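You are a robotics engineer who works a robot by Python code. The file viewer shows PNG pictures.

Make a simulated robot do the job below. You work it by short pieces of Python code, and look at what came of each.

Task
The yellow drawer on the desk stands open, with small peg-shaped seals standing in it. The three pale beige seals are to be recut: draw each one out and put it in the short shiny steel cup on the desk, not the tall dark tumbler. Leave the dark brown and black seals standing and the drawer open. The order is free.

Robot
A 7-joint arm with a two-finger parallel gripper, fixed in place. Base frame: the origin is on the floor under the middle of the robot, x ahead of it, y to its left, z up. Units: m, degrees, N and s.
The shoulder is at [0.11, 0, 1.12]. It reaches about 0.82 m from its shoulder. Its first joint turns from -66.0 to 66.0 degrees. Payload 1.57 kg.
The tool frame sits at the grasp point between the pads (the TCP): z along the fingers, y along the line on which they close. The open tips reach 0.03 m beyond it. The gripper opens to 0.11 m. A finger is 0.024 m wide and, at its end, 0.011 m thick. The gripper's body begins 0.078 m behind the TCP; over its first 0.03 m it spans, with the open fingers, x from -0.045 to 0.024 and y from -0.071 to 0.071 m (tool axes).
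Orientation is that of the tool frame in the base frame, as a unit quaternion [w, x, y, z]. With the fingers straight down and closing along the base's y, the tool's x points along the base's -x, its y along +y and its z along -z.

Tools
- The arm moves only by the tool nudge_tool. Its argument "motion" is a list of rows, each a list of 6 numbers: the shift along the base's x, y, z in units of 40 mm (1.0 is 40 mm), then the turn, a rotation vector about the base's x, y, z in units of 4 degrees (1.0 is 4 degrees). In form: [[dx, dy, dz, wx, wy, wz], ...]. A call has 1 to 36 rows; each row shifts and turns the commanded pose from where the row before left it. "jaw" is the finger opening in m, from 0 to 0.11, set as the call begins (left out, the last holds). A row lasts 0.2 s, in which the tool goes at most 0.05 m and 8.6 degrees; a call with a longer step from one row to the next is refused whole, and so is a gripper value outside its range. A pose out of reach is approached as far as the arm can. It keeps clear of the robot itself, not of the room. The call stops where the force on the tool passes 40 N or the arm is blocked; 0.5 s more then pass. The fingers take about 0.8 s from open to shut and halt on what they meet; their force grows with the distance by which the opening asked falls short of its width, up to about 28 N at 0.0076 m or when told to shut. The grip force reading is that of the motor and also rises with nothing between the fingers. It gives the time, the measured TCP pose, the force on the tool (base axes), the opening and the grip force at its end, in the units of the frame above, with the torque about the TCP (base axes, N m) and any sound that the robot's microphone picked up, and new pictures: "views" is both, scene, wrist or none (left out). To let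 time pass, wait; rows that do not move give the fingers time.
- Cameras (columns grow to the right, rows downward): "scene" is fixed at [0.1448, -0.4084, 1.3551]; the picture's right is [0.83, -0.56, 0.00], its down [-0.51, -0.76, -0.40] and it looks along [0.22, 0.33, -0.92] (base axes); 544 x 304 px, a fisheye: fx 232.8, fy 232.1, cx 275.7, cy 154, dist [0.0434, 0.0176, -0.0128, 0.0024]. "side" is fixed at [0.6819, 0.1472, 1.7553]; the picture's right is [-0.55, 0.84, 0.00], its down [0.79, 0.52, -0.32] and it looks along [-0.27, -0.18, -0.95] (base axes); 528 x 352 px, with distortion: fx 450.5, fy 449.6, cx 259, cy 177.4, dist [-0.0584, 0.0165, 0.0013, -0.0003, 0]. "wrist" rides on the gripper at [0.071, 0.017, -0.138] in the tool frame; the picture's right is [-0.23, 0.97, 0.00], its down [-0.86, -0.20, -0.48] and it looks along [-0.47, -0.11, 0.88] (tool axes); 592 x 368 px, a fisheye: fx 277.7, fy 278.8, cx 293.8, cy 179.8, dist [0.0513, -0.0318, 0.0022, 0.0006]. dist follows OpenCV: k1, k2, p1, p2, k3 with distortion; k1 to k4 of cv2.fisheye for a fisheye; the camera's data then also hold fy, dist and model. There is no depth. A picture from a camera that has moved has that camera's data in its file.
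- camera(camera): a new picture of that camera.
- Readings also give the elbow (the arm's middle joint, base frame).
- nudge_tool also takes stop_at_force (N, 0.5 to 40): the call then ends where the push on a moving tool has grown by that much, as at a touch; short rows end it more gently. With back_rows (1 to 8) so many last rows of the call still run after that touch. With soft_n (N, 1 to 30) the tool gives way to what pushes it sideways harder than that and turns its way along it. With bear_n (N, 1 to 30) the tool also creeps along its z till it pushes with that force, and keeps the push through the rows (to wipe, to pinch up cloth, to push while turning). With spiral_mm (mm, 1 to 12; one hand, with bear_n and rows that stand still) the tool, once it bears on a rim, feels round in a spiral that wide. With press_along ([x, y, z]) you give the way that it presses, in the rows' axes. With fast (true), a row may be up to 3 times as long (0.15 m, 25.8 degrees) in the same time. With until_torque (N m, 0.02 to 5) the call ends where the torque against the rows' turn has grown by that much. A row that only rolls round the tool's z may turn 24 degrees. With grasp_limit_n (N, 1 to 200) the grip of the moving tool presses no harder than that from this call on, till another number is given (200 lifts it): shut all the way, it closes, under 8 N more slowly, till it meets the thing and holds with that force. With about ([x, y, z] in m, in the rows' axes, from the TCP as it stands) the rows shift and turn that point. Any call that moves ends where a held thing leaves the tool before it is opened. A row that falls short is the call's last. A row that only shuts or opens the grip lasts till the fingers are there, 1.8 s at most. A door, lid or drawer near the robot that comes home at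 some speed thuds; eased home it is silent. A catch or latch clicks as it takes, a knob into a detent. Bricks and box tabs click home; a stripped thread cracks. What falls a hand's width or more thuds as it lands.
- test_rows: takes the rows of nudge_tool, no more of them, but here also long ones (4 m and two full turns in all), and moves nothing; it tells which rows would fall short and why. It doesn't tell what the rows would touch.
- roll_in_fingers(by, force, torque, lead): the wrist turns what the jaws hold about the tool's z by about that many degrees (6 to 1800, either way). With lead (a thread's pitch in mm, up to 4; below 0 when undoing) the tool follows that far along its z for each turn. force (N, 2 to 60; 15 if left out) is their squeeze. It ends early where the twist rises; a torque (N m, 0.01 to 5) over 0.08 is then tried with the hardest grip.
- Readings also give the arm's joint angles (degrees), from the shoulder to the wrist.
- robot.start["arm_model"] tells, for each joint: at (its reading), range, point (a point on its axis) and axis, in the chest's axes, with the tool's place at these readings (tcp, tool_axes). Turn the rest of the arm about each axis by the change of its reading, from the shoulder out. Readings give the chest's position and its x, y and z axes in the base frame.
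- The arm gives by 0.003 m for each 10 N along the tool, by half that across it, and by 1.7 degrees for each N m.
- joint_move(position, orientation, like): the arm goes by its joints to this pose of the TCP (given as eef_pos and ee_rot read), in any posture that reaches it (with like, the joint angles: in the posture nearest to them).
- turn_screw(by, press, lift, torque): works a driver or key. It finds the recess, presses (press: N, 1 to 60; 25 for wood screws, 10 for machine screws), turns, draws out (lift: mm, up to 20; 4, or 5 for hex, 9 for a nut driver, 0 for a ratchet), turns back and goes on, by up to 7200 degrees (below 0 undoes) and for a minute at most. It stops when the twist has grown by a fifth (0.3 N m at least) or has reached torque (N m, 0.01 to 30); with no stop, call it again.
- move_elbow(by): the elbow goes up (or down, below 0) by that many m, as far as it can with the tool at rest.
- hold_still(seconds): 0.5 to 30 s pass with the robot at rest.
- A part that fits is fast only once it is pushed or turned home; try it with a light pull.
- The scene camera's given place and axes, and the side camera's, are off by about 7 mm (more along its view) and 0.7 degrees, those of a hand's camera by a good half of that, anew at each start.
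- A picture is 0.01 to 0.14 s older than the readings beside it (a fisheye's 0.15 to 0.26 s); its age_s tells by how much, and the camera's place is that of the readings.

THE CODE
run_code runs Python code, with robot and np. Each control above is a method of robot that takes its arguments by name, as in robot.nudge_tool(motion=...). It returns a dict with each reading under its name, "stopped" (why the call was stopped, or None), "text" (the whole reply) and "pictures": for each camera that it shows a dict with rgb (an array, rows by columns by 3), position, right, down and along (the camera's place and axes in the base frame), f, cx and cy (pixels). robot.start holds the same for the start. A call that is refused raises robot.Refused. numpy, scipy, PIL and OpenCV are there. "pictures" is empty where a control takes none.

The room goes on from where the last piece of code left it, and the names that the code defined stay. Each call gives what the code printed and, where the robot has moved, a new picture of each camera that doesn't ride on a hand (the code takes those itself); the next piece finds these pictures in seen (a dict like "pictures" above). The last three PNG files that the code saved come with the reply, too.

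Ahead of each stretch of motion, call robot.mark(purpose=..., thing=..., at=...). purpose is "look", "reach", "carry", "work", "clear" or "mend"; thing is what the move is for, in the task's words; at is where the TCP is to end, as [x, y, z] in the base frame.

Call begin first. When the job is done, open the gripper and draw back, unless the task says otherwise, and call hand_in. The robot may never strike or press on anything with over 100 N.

Request:
begin()

```text
The code runs in /workdir/runs/start0.
t: 0.0
eef_pos: [0.356, -0.2639, 1.0383]
ee_rot: [0.0, 0.0, 1.0, 0.0]
ft_force: [-0.2, 0.9, -0.2]
ft_torque: [-0.03, 0.05, -0.01]
gripper_width: 0.1102
gripper_force: 0.0
joint angles: [38.8, 23.6, -1.3, 108.4, 0.7, 48.1, -40.4]
elbow: [0.2336, -0.0987, 1.4194]
chest position: [0.1108, -0.0001, 1.1198]
chest axes: [[1.0, 0.0002, 0.0], [-0.0002, 1.0, 0.0], [0.0, 0.0, 1.0]]
at 0 s; pictures: scene, side
```

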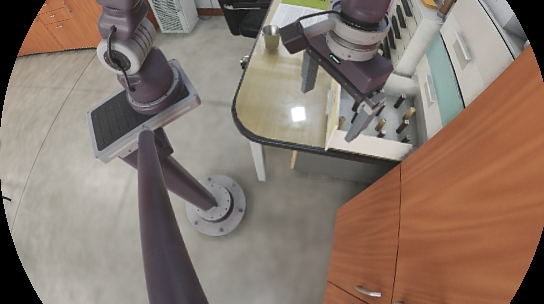

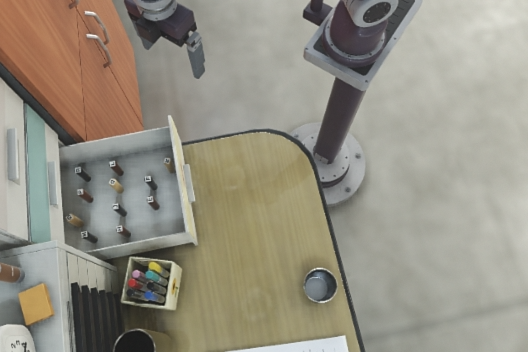

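```python
from PIL import Image
import cv2
print(robot.start.keys())
print(robot.start['arm_model'])
P={}
for c in ['scene','side','wrist']:
    r=robot.camera(camera=c)
    P[c]=r['pictures'][c]
    print(c,{k:v for k,v in P[c].items() if k!='rgb'})
def save(img,name,box=None,s=3):
    im=Image.fromarray(img)
    if box: im=im.crop(box)
    im=im.resize((int(im.width*s),int(im.height*s)),Image.BICUBIC)
    im.save(name)
save(P['side']['rgb'],'a.png',(40,100,220,280),6)
save(P['scene']['rgb'],'b.png',(240,0,460,180),5)
save(P['wrist']['rgb'],'c.png',None,2)
```

```text
dict_keys(['stopped', 'text', 't', 'eef_pos', 'ee_rot', 'ft_force', 'ft_torque', 'gripper_width', 'gripper_force', 'joint angles', 'elbow', 'chest position', 'chest axes', 'pictures', 'arm_model'])
{'at': [38.76, 23.57, -1.3, 108.35, 0.7, 48.07, -40.42], 'range': [[-64.0, 64.0], [-84.0, 118.0], [-147.0, 147.0], [2.0, 147.0], [-164.0, 164.0], [-115.0, 115.0], [-172.0, 172.0]], 'point': [[0.0, 0.0, -0.114], [0.0, 0.0, 0.0], [0.0315, -0.0253, 0.0925], [0.1238, -0.1001, 0.2976], [0.1819, -0.1492, 0.2655], [0.2456, -0.2644, 0.1549], [0.2457, -0.2644, 0.0909]], 'axis': [[0.0, 0.0, -1.0], [0.626, 0.7798, 0.0], [0.3119, -0.2504, 0.9165], [0.642, 0.7666, -0.009], [0.5666, -0.4824, -0.6681], [0.6483, 0.7614, 0.0], [0.0002, -0.0001, -1.0]], 'slides': [False, False, False, False, False, False, False], 'tcp': [0.2457, -0.2644, -0.0821], 'tool_axes': [[-1.0, -0.0002, -0.0002], [-0.0002, 1.0, -0.0001], [0.0002, -0.0001, -1.0]]}
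scene {'position': array([ 0.1448, -0.4084,  1.3551]), 'right': array([ 0.8293, -0.5588,  0.    ]), 'down': array([-0.5118, -0.7597, -0.4012]), 'along': array([ 0.2242,  0.3327, -0.916 ]), 'f': 232.8, 'cx': 275.7, 'cy': 154.0, 'fy': 232.1, 'dist': array([ 0.0434,  0.0176, -0.0128,  0.0024]), 'model': 'fisheye', 'age_s': 0.183}
side {'position': array([0.6819, 0.1472, 1.7553]), 'right': array([-0.5471,  0.837 ,  0.    ]), 'down': array([ 0.7918,  0.5175, -0.3244]), 'along': array([-0.2715, -0.1775, -0.9459]), 'f': 450.5, 'cx': 259.0, 'cy': 177.4, 'fy': 449.6, 'dist': array([-0.0584,  0.0165,  0.0013, -0.0003,  0.    ]), 'model': 'radial', 'age_s': 0.028}
wrist {'position': array([ 0.2839, -0.2479,  1.1766]), 'right': array([ 2.267e-01,  9.739e-01, -6.000e-04]), 'down': array([ 0.8547, -0.1986,  0.4796]), 'along': array([ 0.467 , -0.1092, -0.8775]), 'f': 277.7, 'cx': 293.8, 'cy': 179.8, 'fy': 278.8, 'dist': array([ 0.0513, -0.0318,  0.0022,  0.0006]), 'model': 'fisheye', 'age_s': 0.184}
at 0 s; pictures: a.png, b.png, c.png
```

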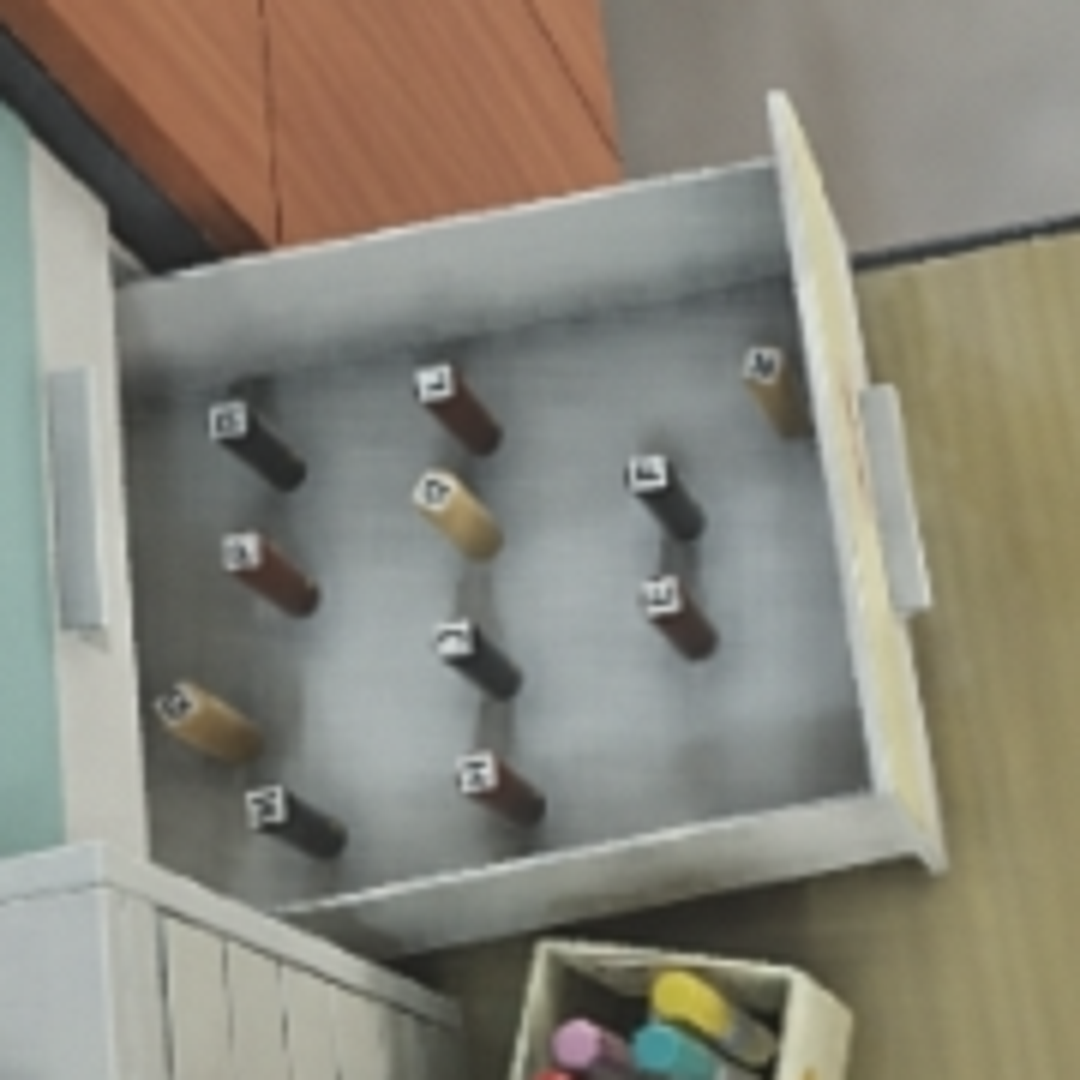

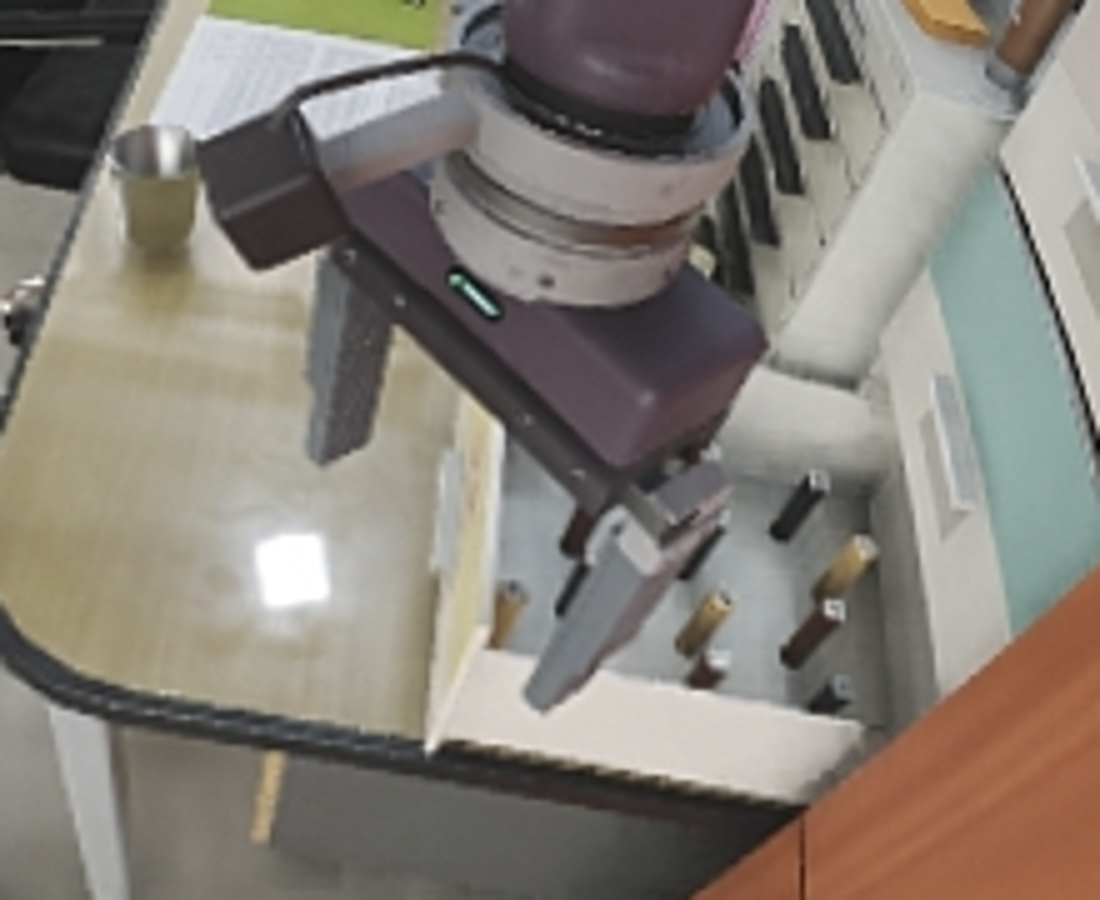

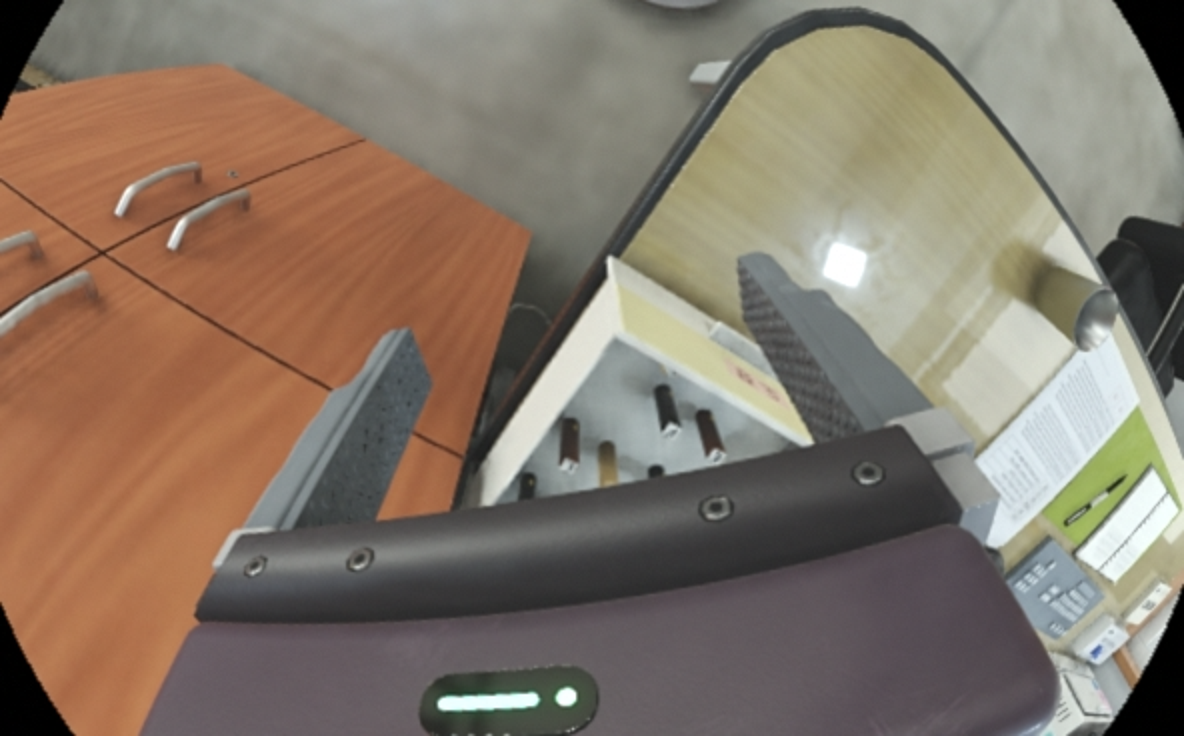

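```python
from scipy.spatial.transform import Rotation as Rot
def K(c): return np.array([[c['f'],0,c['cx']],[0,c['fy'],c['cy']],[0,0,1.]])
def Rm(c):
    M=np.array([c['right'],c['down'],c['along']],float)
    u,s,vt=np.linalg.svd(M); return u@vt
def ray(c,uv):
    p=np.array(uv,float).reshape(1,1,2)
    if c['model']=='fisheye': n=cv2.fisheye.undistortPoints(p,K(c),np.array(c['dist'],float))
    else: n=cv2.undistortPoints(p,K(c),np.array(c['dist'],float))
    d=Rm(c).T@np.array([n[0,0,0],n[0,0,1],1]); return np.array(c['position'],float),d/np.linalg.norm(d)
def proj(c,X):
    X=np.atleast_2d(np.array(X,float)); Y=(X-np.array(c['position']))@Rm(c).T
    if c['model']=='fisheye':
        r=np.hypot(Y[:,0],Y[:,1])+1e-12; th=np.arctan2(r,Y[:,2]); k=c['dist']
        td=th*(1+k[0]*th**2+k[1]*th**4+k[2]*th**6+k[3]*th**8)
        return np.c_[c['cx']+c['f']*td*Y[:,0]/r, c['cy']+c['fy']*td*Y[:,1]/r]
    p,_=cv2.projectPoints(Y.reshape(-1,1,3),np.zeros(3),np.zeros(3),K(c),np.array(c['dist'],float)); return p.reshape(-1,2)
def tri(obs):
    A=np.zeros((3,3));b=np.zeros(3)
    for c,uv in obs:
        o,d=ray(c,uv); M=np.eye(3)-np.outer(d,d); A+=M;b+=M@o
    X=np.linalg.solve(A,b)
    return X,[np.round(proj(c,X)[0]-uv,1) for c,uv in obs]
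def onz(c,uv,z):
    o,d=ray(c,uv); return o+d*(z-o[2])/d[2]
def avgpic(cam,n=8):
    ims=[]
    for i in range(n):
        c=robot.camera(camera=cam)['pictures'][cam]; ims.append(c['rgb'].astype(float))
    c=dict(c); c['rgb']=np.clip(np.mean(ims,0),0,255).astype(np.uint8); return c
for c in P: P[c]=avgpic(c,6)
from PIL import ImageDraw
def grid(c,name,box,s=8,step=10,pts=None):
    im=Image.fromarray(c['rgb']).crop(box); im=im.resize((im.width*s,im.height*s),Image.BICUBIC)
    d=ImageDraw.Draw(im)
    for u in range((box[0]+step-1)//step*step,box[2],step):
        x=(u-box[0]+.5)*s; d.line([(x,0),(x,8)],fill='red'); d.text((x+2,8),str(u),fill='red')
        for v in range((box[1]+step-1)//step*step,box[3],step):
            y=(v-box[1]+.5)*s; d.ellipse([x-1,y-1,x+1,y+1],fill='cyan')
    for v in range((box[1]+step-1)//step*step,box[3],step):
        y=(v-box[1]+.5)*s; d.line([(0,y),(8,y)],fill='red'); d.text((10,y-4),str(v),fill='red')
    if pts is not None:
        for u,v in pts:
            x=(u-box[0]+.5)*s;y=(v-box[1]+.5)*s; d.ellipse([x-2,y-2,x+2,y+2],outline='lime',fill='lime')
    im.save(name)
np.set_printoptions(precision=4,suppress=True)
save(P['side']['rgb'],'a.png',None,2.5)
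grid(P['scene'],'b.png',(315,60,445,170),9)
grid(P['wrist'],'c.png',(230,120,420,270),7)
```

```text
at 0 s; pictures: a.png, b.png, c.png
```

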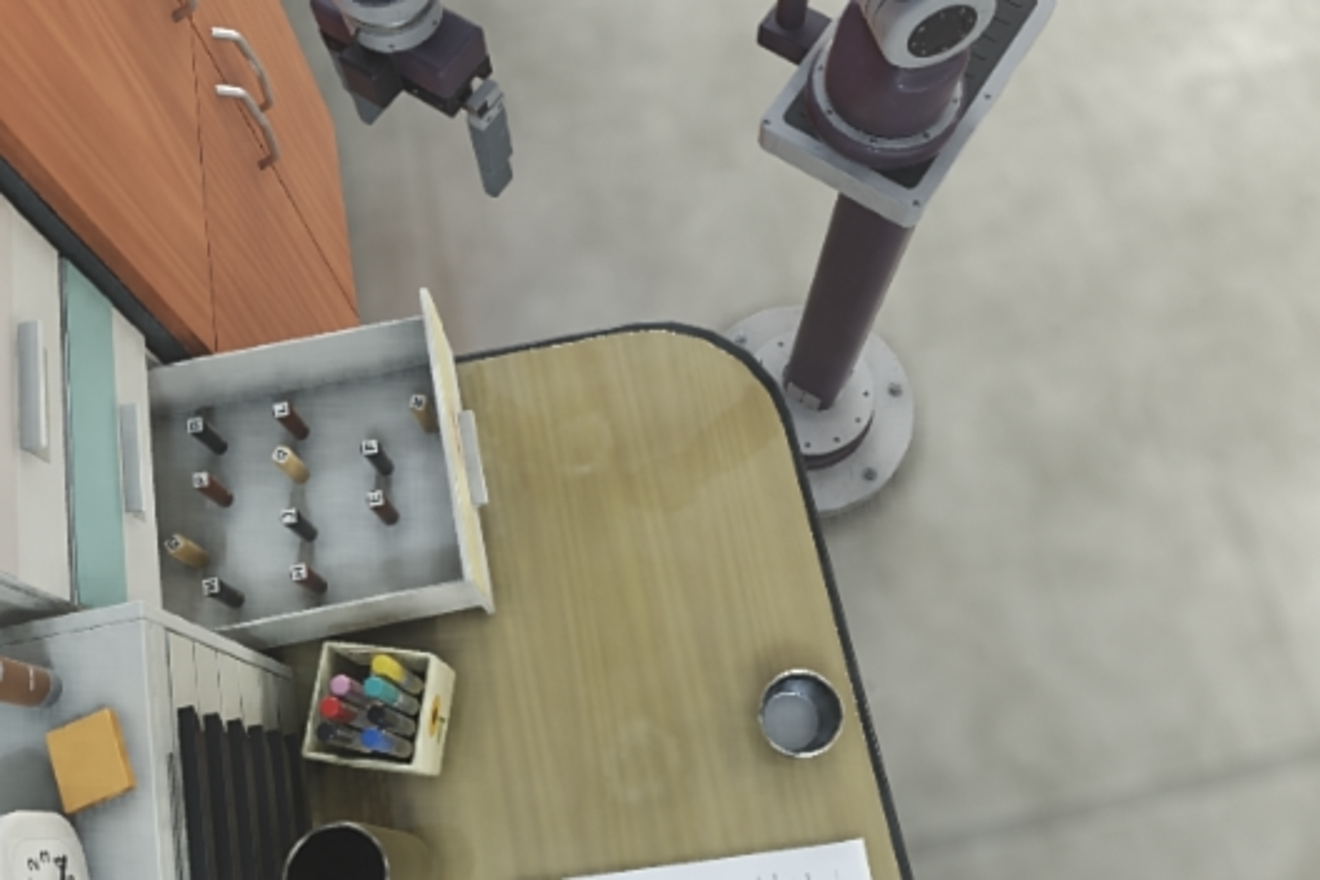

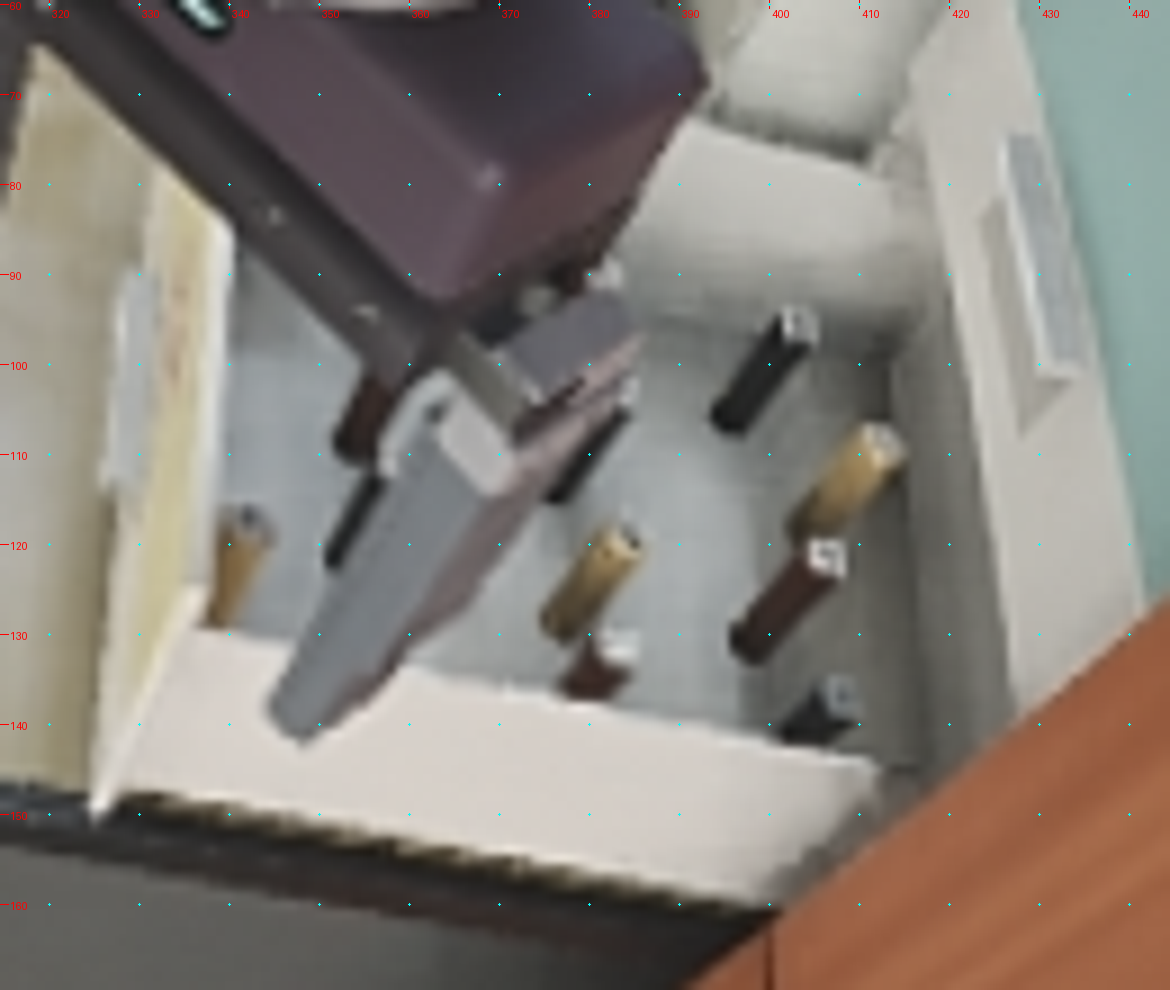

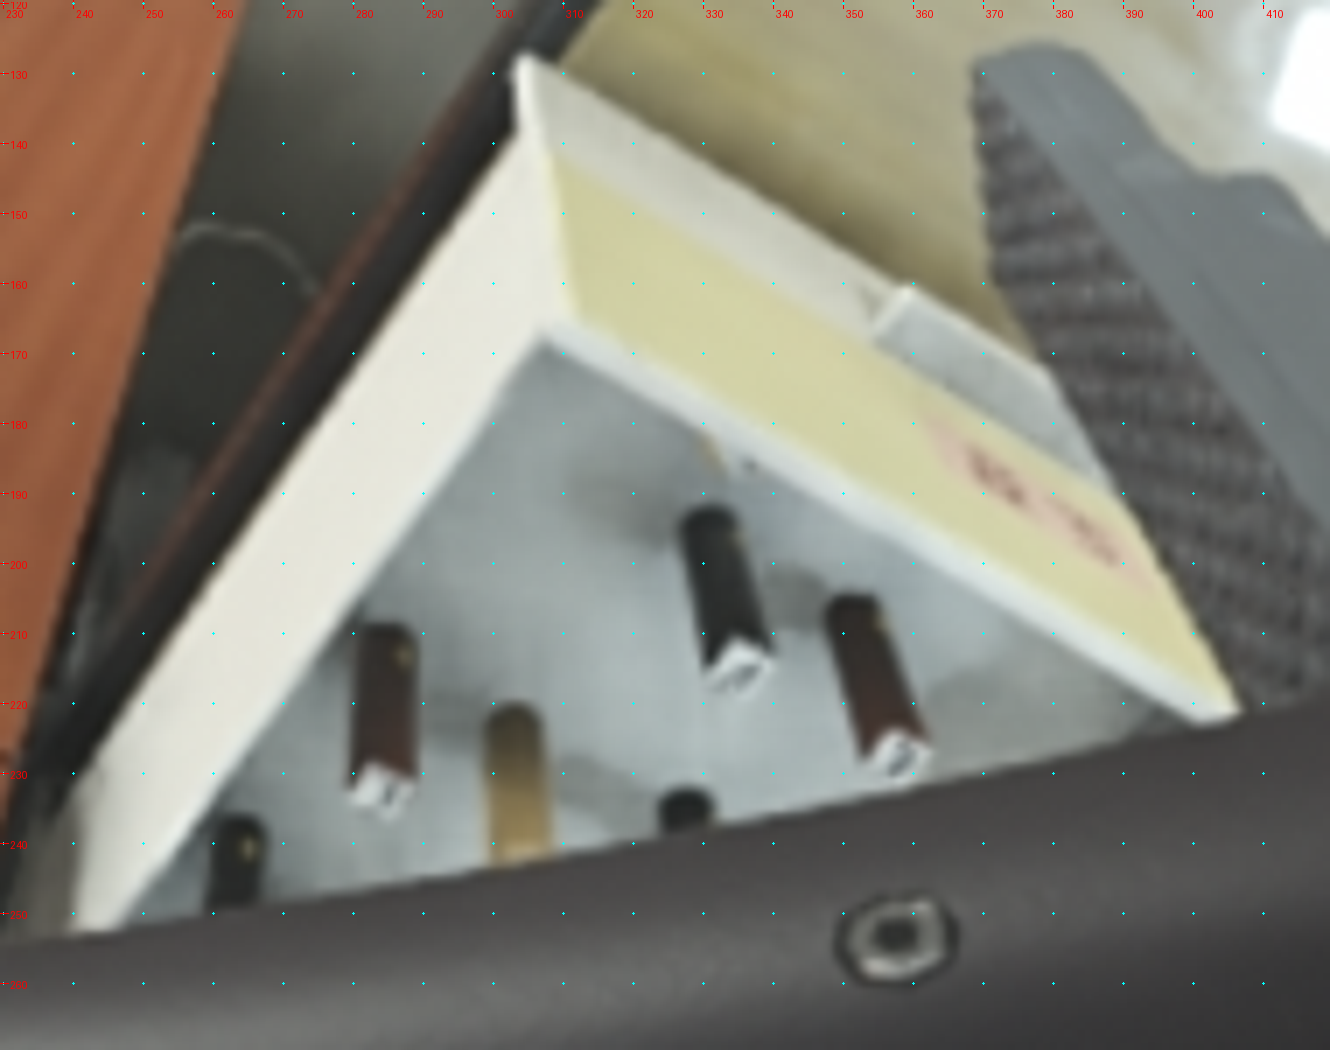

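```python
grid(P['side'],'a.png',(50,105,210,265),8)
grid(P['side'],'b.png',(0,70,130,300),5)
grid(P['side'],'c.png',(285,250,355,320),12)
```

```text
at 0 s; pictures: a.png, b.png, c.png
```

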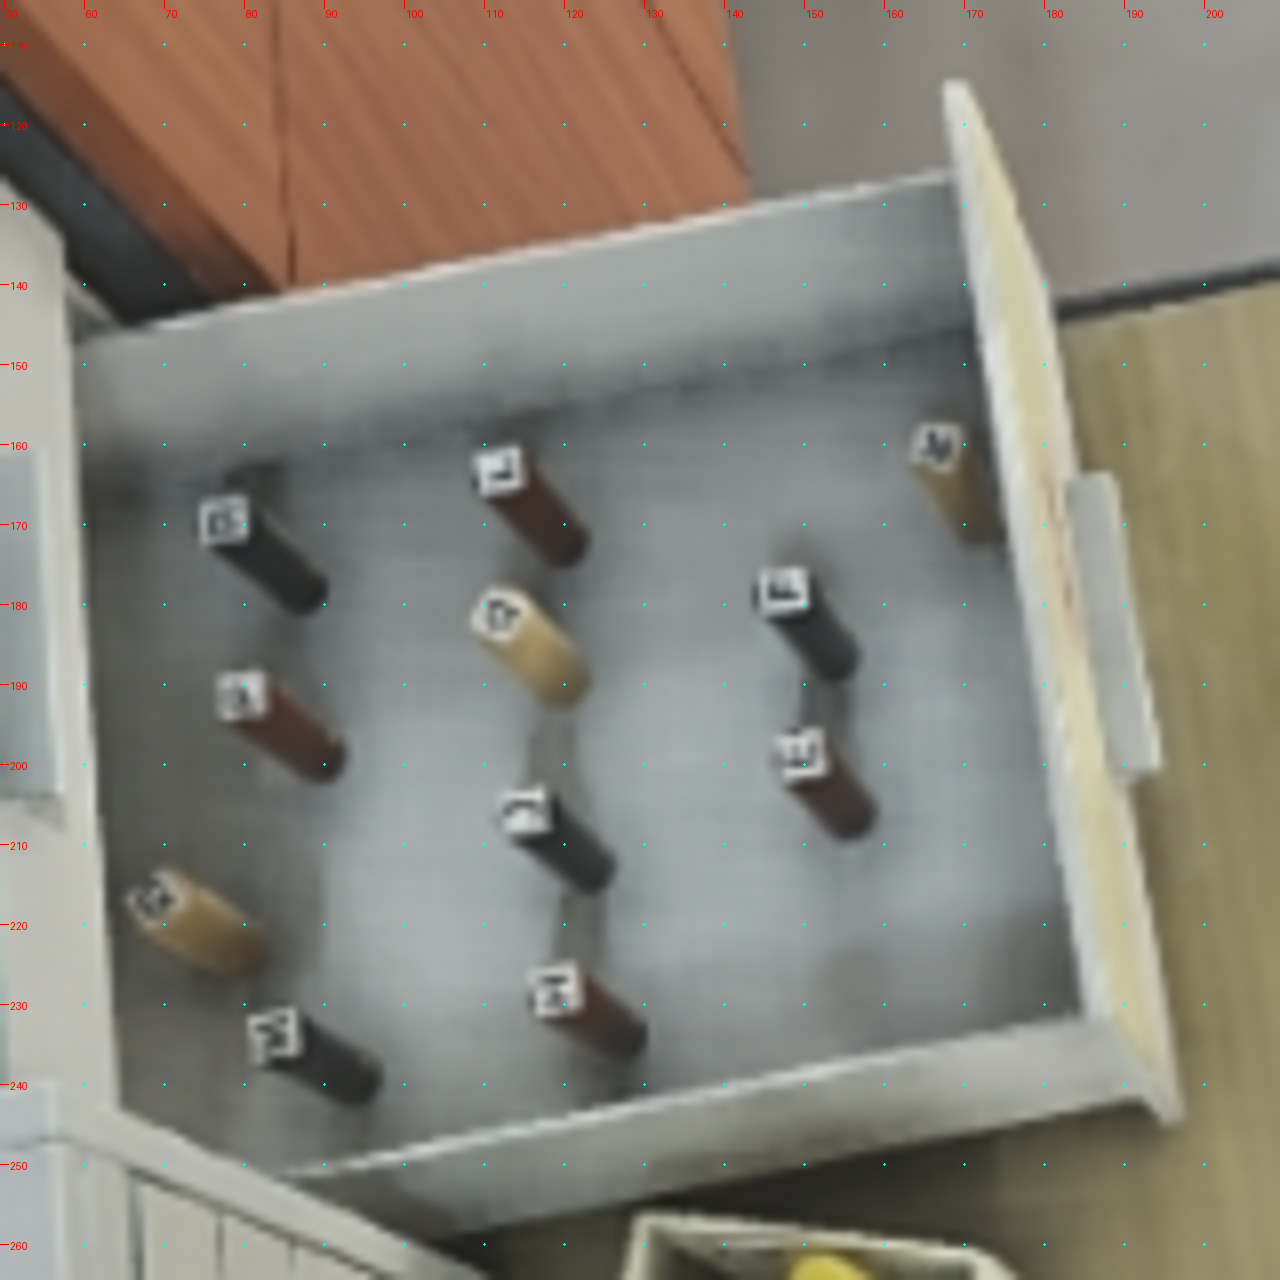

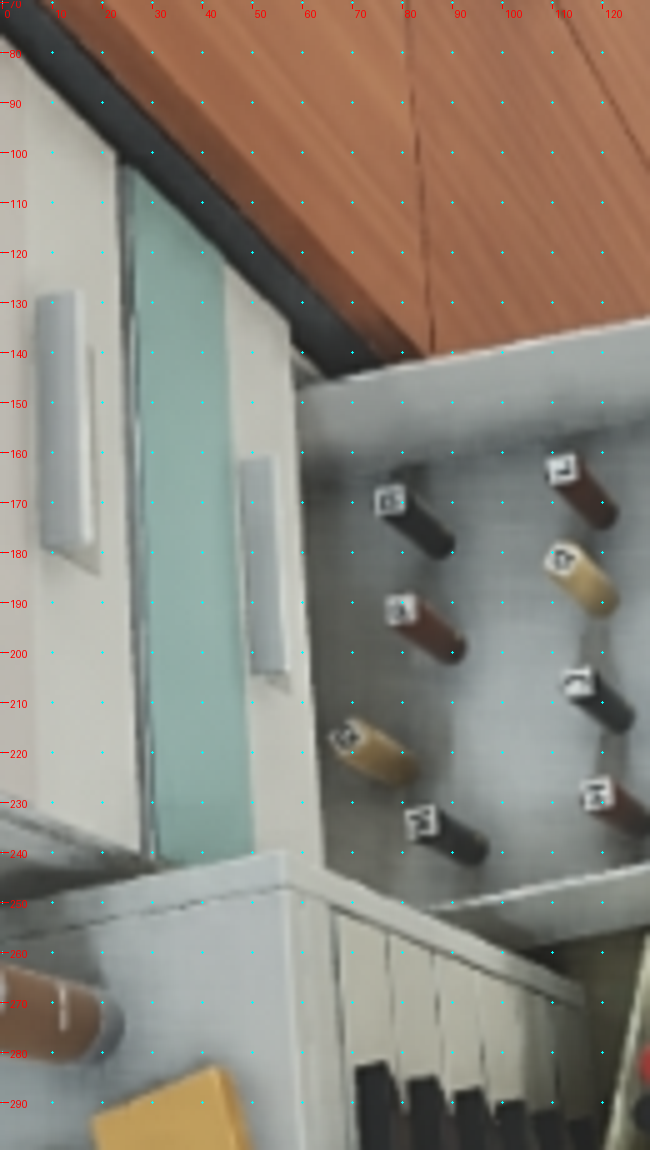

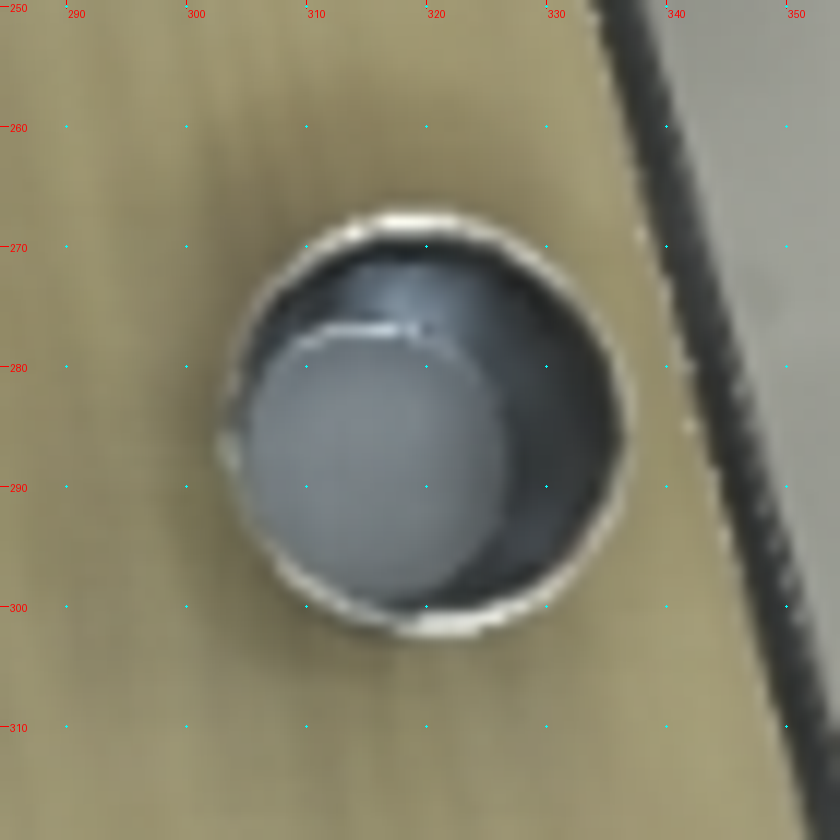

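```python
S,C,W=P['side'],P['scene'],P['wrist']
obs={
'A(beige front)':[(S,(166.5,160.1)),(C,(342,117.8))],
'B(beige mid)':[(S,(111.7,181.1)),(C,(383.7,119.6))],
'Cc(beige back)':[(S,(68.6,216.9)),(C,(412.4,108.5))],
'k1':[(S,(77.5,169.4)),(C,(407.4,136.6))],
'r1':[(S,(79.7,191.3)),(C,(406.3,121.4))],
'k2':[(S,(83.8,233.8)),(C,(403.2,95.6))],
'r2':[(S,(111.9,163.2)),(C,(383.3,131.2)),(W,(284,232.2))],
'k3':[(S,(115.3,205.9))],
'r3':[(S,(118.9,228.2))],
'k4':[(S,(147.4,178.2)),(W,(335.2,214.7))],
'r4':[(S,(149.5,198.8)),(W,(357.6,227.2))],
'front_top_R':[(S,(168.8,115)),(C,(336,125)),(W,(309,166.5))],
'front_top_L':[(S,(186.5,233)),(C,(339.5,84)),(W,(404,222))],
'front_bot_R':[(C,(325.5,150.5)),(W,(304.5,127.5))],
'k4base':[(S,(153.7,186.5)),(W,(330.7,195.5))],
'r4base':[(S,(155.8,206.3)),(W,(351.2,207.5)),(C,(354,108.7))],
'r2base':[(S,(119.8,172.2)),(W,(284.7,212))],
'Bbase':[(S,(120,189.7)),(W,(303,223.5)),(C,(376.8,128.6))],
'r1base':[(S,(89.4,199.2)),(C,(397.7,131))],
'k2base':[(S,(93.7,239.4)),(C,(395.7,105.6))],
}
X={}
for k,o in obs.items():
    if len(o)>1:
        X[k],e=tri(o); print(k,X[k],e)
grid(C,'a.png',(240,5,310,75),12)
grid(W,'b.png',(490,105,580,195),10)
grid(C,'c.png',(390,0,544,170),7)
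```

```text
A(beige front) [ 0.4918 -0.2246  0.8176] [array([-0.2,  0. ]), array([-0.1, -0. ])]
B(beige mid) [ 0.5981 -0.2972  0.817 ] [array([-0.3, -0. ]), array([-0.2, -0. ])]
Cc(beige back) [ 0.7134 -0.3227  0.8218] [array([-0.8, -0.1]), array([-0.5, -0.1])]
k1 [ 0.6194 -0.379   0.8196] [array([-0.7, -0.1]), array([-0.5, -0.1])]
r1 [ 0.6562 -0.3417  0.82  ] [array([-1.1, -0.1]), array([-0.7, -0.1])]
k2 [ 0.7239 -0.2714  0.8221] [array([-1.1, -0.1]), array([-0.7, -0.1])]
r2 [ 0.5652 -0.3259  0.8196] [array([-1.5, -0.8]), array([0. , 0.5]), array([ 2.5, -0.8])]
k4 [ 0.5503 -0.2388  0.8159] [array([-1.9, -0.4]), array([ 2. , -1.8])]
r4 [ 0.5855 -0.2057  0.8155] [array([-1.9, -0.3]), array([ 1.8, -1.7])]
front_top_R [ 0.421  -0.2581  0.8891] [array([-1.5, -0.6]), array([0.8, 0.2]), array([ 3.4, -3.1])]
front_top_L [ 0.6046 -0.1089  0.7871] [array([-6.2, -0.6]), array([ 1.6, -1.6]), array([ 4.7, -9.1])]
front_bot_R [ 0.4187 -0.2617  0.7544] [array([ 0.7, -0.2]), array([ 0.3, -1.3])]
k4base [ 0.5505 -0.2387  0.7563] [array([-2.2, -0.4]), array([ 2.1, -1.9])]
r4base [ 0.5855 -0.2036  0.76  ] [array([-1.8, -0.6]), array([ 3.4, -0.8]), array([0.2, 0.9])]
r2base [ 0.5657 -0.3271  0.7582] [array([-1.9, -0.7]), array([ 2. , -1.6])]
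Bbase [ 0.5991 -0.2983  0.7605] [array([-1.8, -0.8]), array([ 2.8, -1. ]), array([0.1, 0.6])]
r1base [ 0.6568 -0.3415  0.7596] [array([-1. , -0.1]), array([-0.7, -0.1])]
k2base [ 0.724  -0.2703  0.7643] [array([-1.1, -0.1]), array([-0.7, -0.1])]
at 0 s; pictures: a.png, b.png, c.png
```

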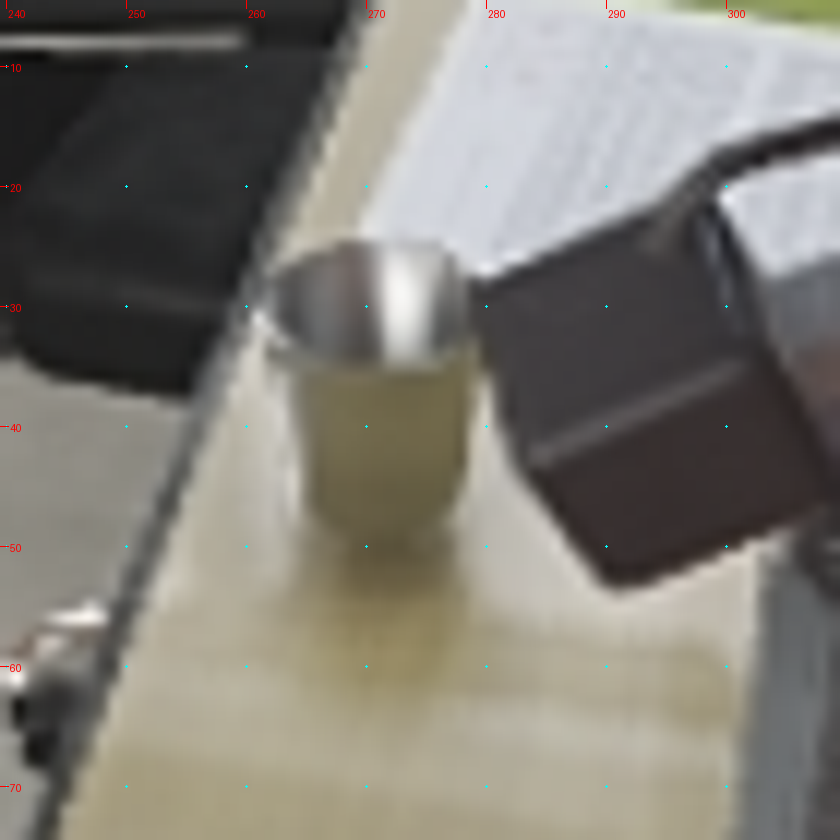

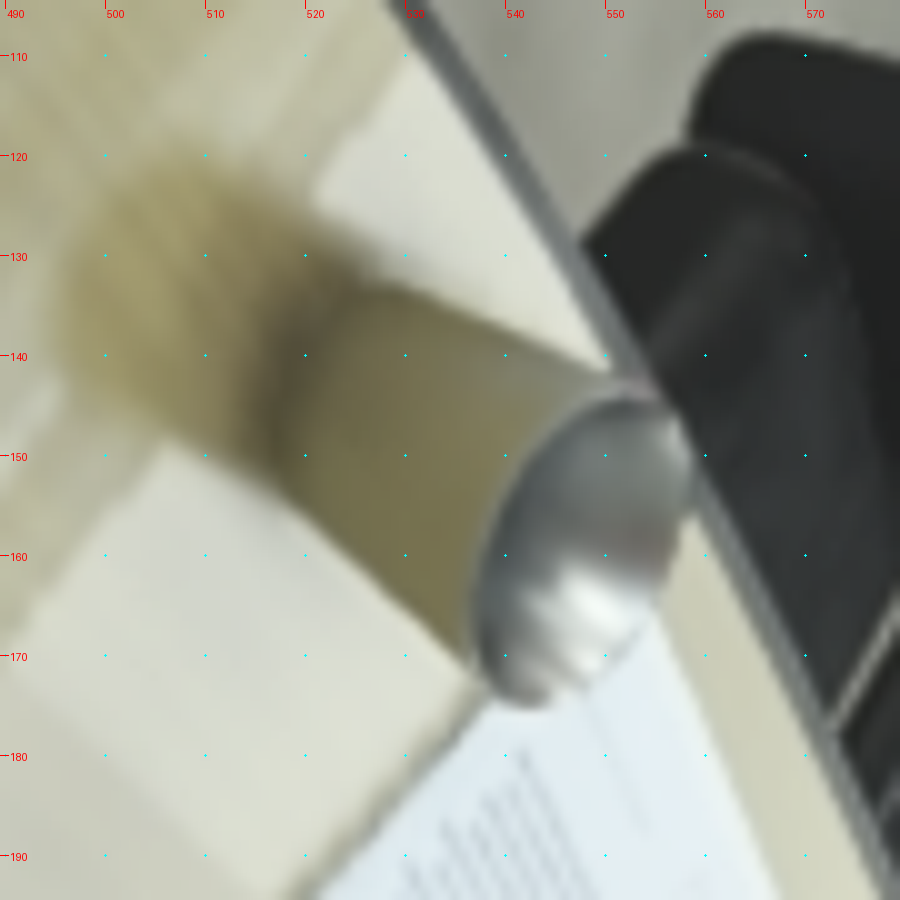

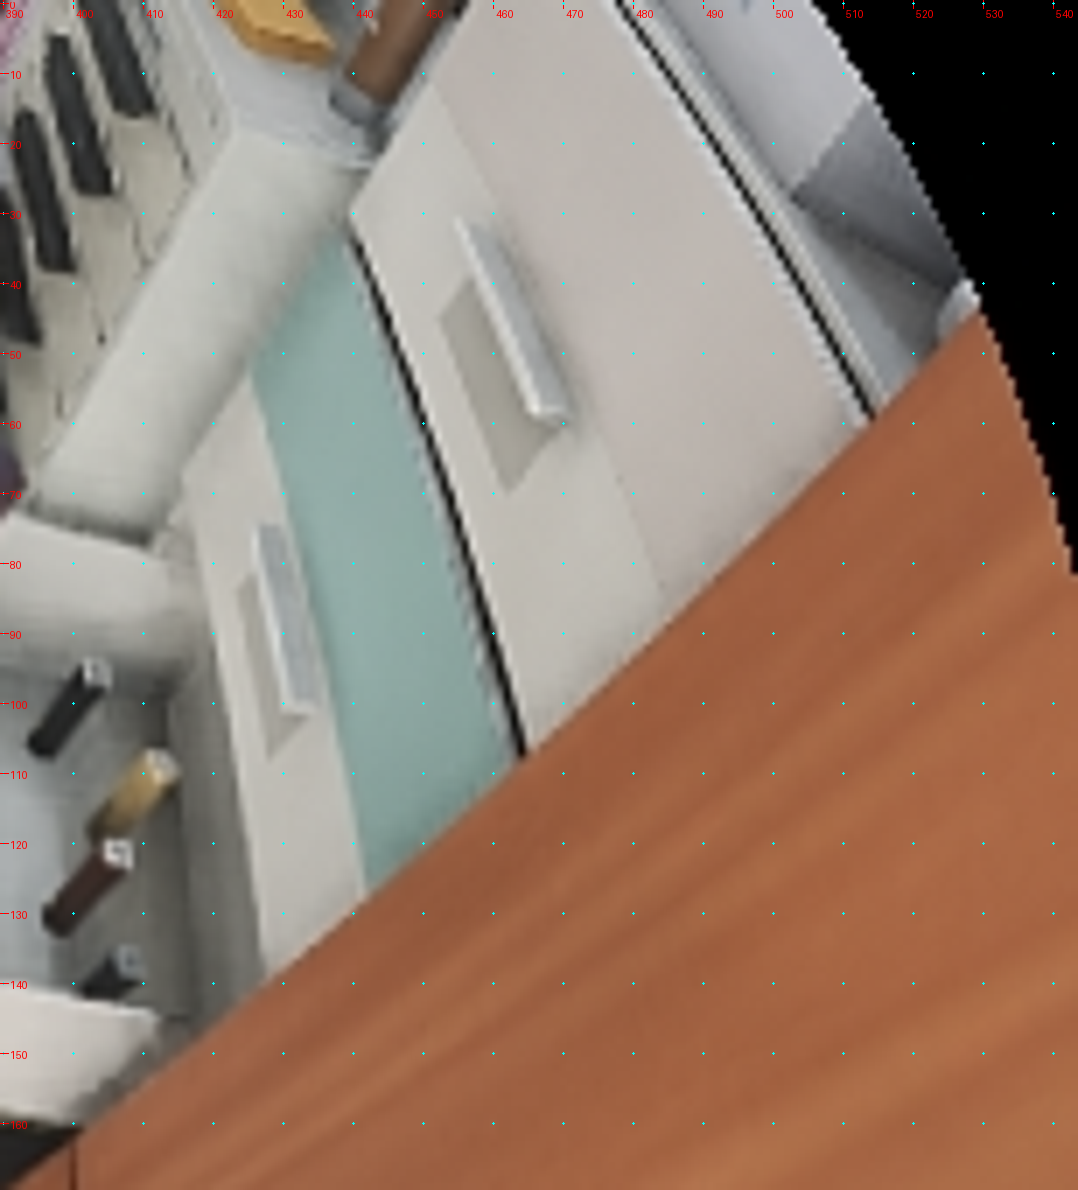

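```python
del obs['front_top_L']
more={
'cuprim':[(S,(320,284.7)),(C,(270.5,29.8)),(W,(547.3,159.5))],
'cupbot':[(S,(315.5,288)),(C,(271,45.5)),(W,(525.5,145))],
'h2_R':[(S,(54,161)),(C,(430.5,101.5))],
'h2_L':[(S,(57,204)),(C,(426,75))],
'h3_R':[(S,(15.5,128)),(C,(465.5,59))],
'h3_L':[(S,(17.5,178)),(C,(455,31))],
'd2_topL':[(S,(28.5,241)),(C,(439.5,32))],
'box_top':[(S,(57,240.5)),(C,(422.5,18))],
'h1_R':[(S,(188.5,164)),(C,(326,114)),(W,(359,160.5))],
'h1_L':[(S,(194.3,200.5)),(C,(327.8,90))],
}
for k,o in more.items():
    X[k],e=tri(o); print(k,X[k],e)
for uv in [(168.8,115),(186.5,233),(185,228)]: print(uv,onz(S,uv,.889))
for uv in [(168,126.3),(65,146),(184,232),(85,251.3)]: print(uv,[onz(S,uv,z) for z in (.84,.85,.86)])
for uv in [(335,129),(411,144)]: print('C',uv,[onz(C,uv,z) for z in (.84,.85,.86)])
grid(S,'a.png',(110,0,220,90),10)
grid(C,'b.png',(270,0,400,150),8)
grid(S,'c.png',(160,200,210,255),16)
```

```text
cuprim [0.5404 0.2015 0.8178] [array([-0.8,  0.5]), array([1.7, 1.6]), array([ 4.4, -1.7])]
cupbot [0.5406 0.201  0.7438] [array([-0.8,  0.4]), array([1.6, 1.1]), array([ 3.4, -2. ])]
h2_R [ 0.6409 -0.3567  0.9519] [array([-1.6, -0.3]), array([-1.2, -0.1])]
h2_L [ 0.7036 -0.2933  0.9553] [array([-2.5, -0.4]), array([-1.6, -0.2])]
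h3_R [ 0.6403 -0.3552  1.104 ] [array([-2.4, -0.7]), array([-1.7, -0.1])]
h3_L [ 0.7023 -0.2905  1.1088] [array([-3.3, -0.8]), array([-2.1, -0.1])]
d2_topL [ 0.7743 -0.2423  1.0457] [array([-3.1, -0.5]), array([-1.7, -0.1])]
box_top [ 0.7453 -0.1932  1.0628] [array([-1.8, -0.2]), array([-1., -0.])]
h1_R [ 0.4704 -0.1863  0.8028] [array([-1.7, -0.3]), array([0.6, 0.4]), array([ 3.2, -2.2])]
h1_L [ 0.5315 -0.1202  0.8054] [array([ 0.1, -0. ]), array([0.1, 0. ])]
(168.8, 115) [ 0.4203 -0.2547  0.889 ]
(186.5, 233) [ 0.607 -0.071  0.889]
(185, 228) [ 0.6006 -0.0793  0.889 ]
(168, 126.3) [array([ 0.4291, -0.2618,  0.84  ]), array([ 0.4319, -0.2574,  0.85  ]), array([ 0.4347, -0.2529,  0.86  ])]
(65, 146) [array([ 0.5931, -0.4265,  0.84  ]), array([ 0.5941, -0.4202,  0.85  ]), array([ 0.5951, -0.4139,  0.86  ])]
(184, 232) [array([ 0.6039, -0.0889,  0.84  ]), array([ 0.6048, -0.0863,  0.85  ]), array([ 0.6056, -0.0837,  0.86  ])]
(85, 251.3) [array([ 0.7487, -0.2356,  0.84  ]), array([ 0.7479, -0.2314,  0.85  ]), array([ 0.7472, -0.2272,  0.86  ])]
C (335, 129) [array([ 0.4382, -0.2484,  0.84  ]), array([ 0.4325, -0.2515,  0.85  ]), array([ 0.4268, -0.2546,  0.86  ])]
C (411, 144) [array([ 0.5946, -0.4033,  0.84  ]), array([ 0.5859, -0.4034,  0.85  ]), array([ 0.5771, -0.4035,  0.86  ])]
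at 0 s; pictures: a.png, b.png, c.png
```

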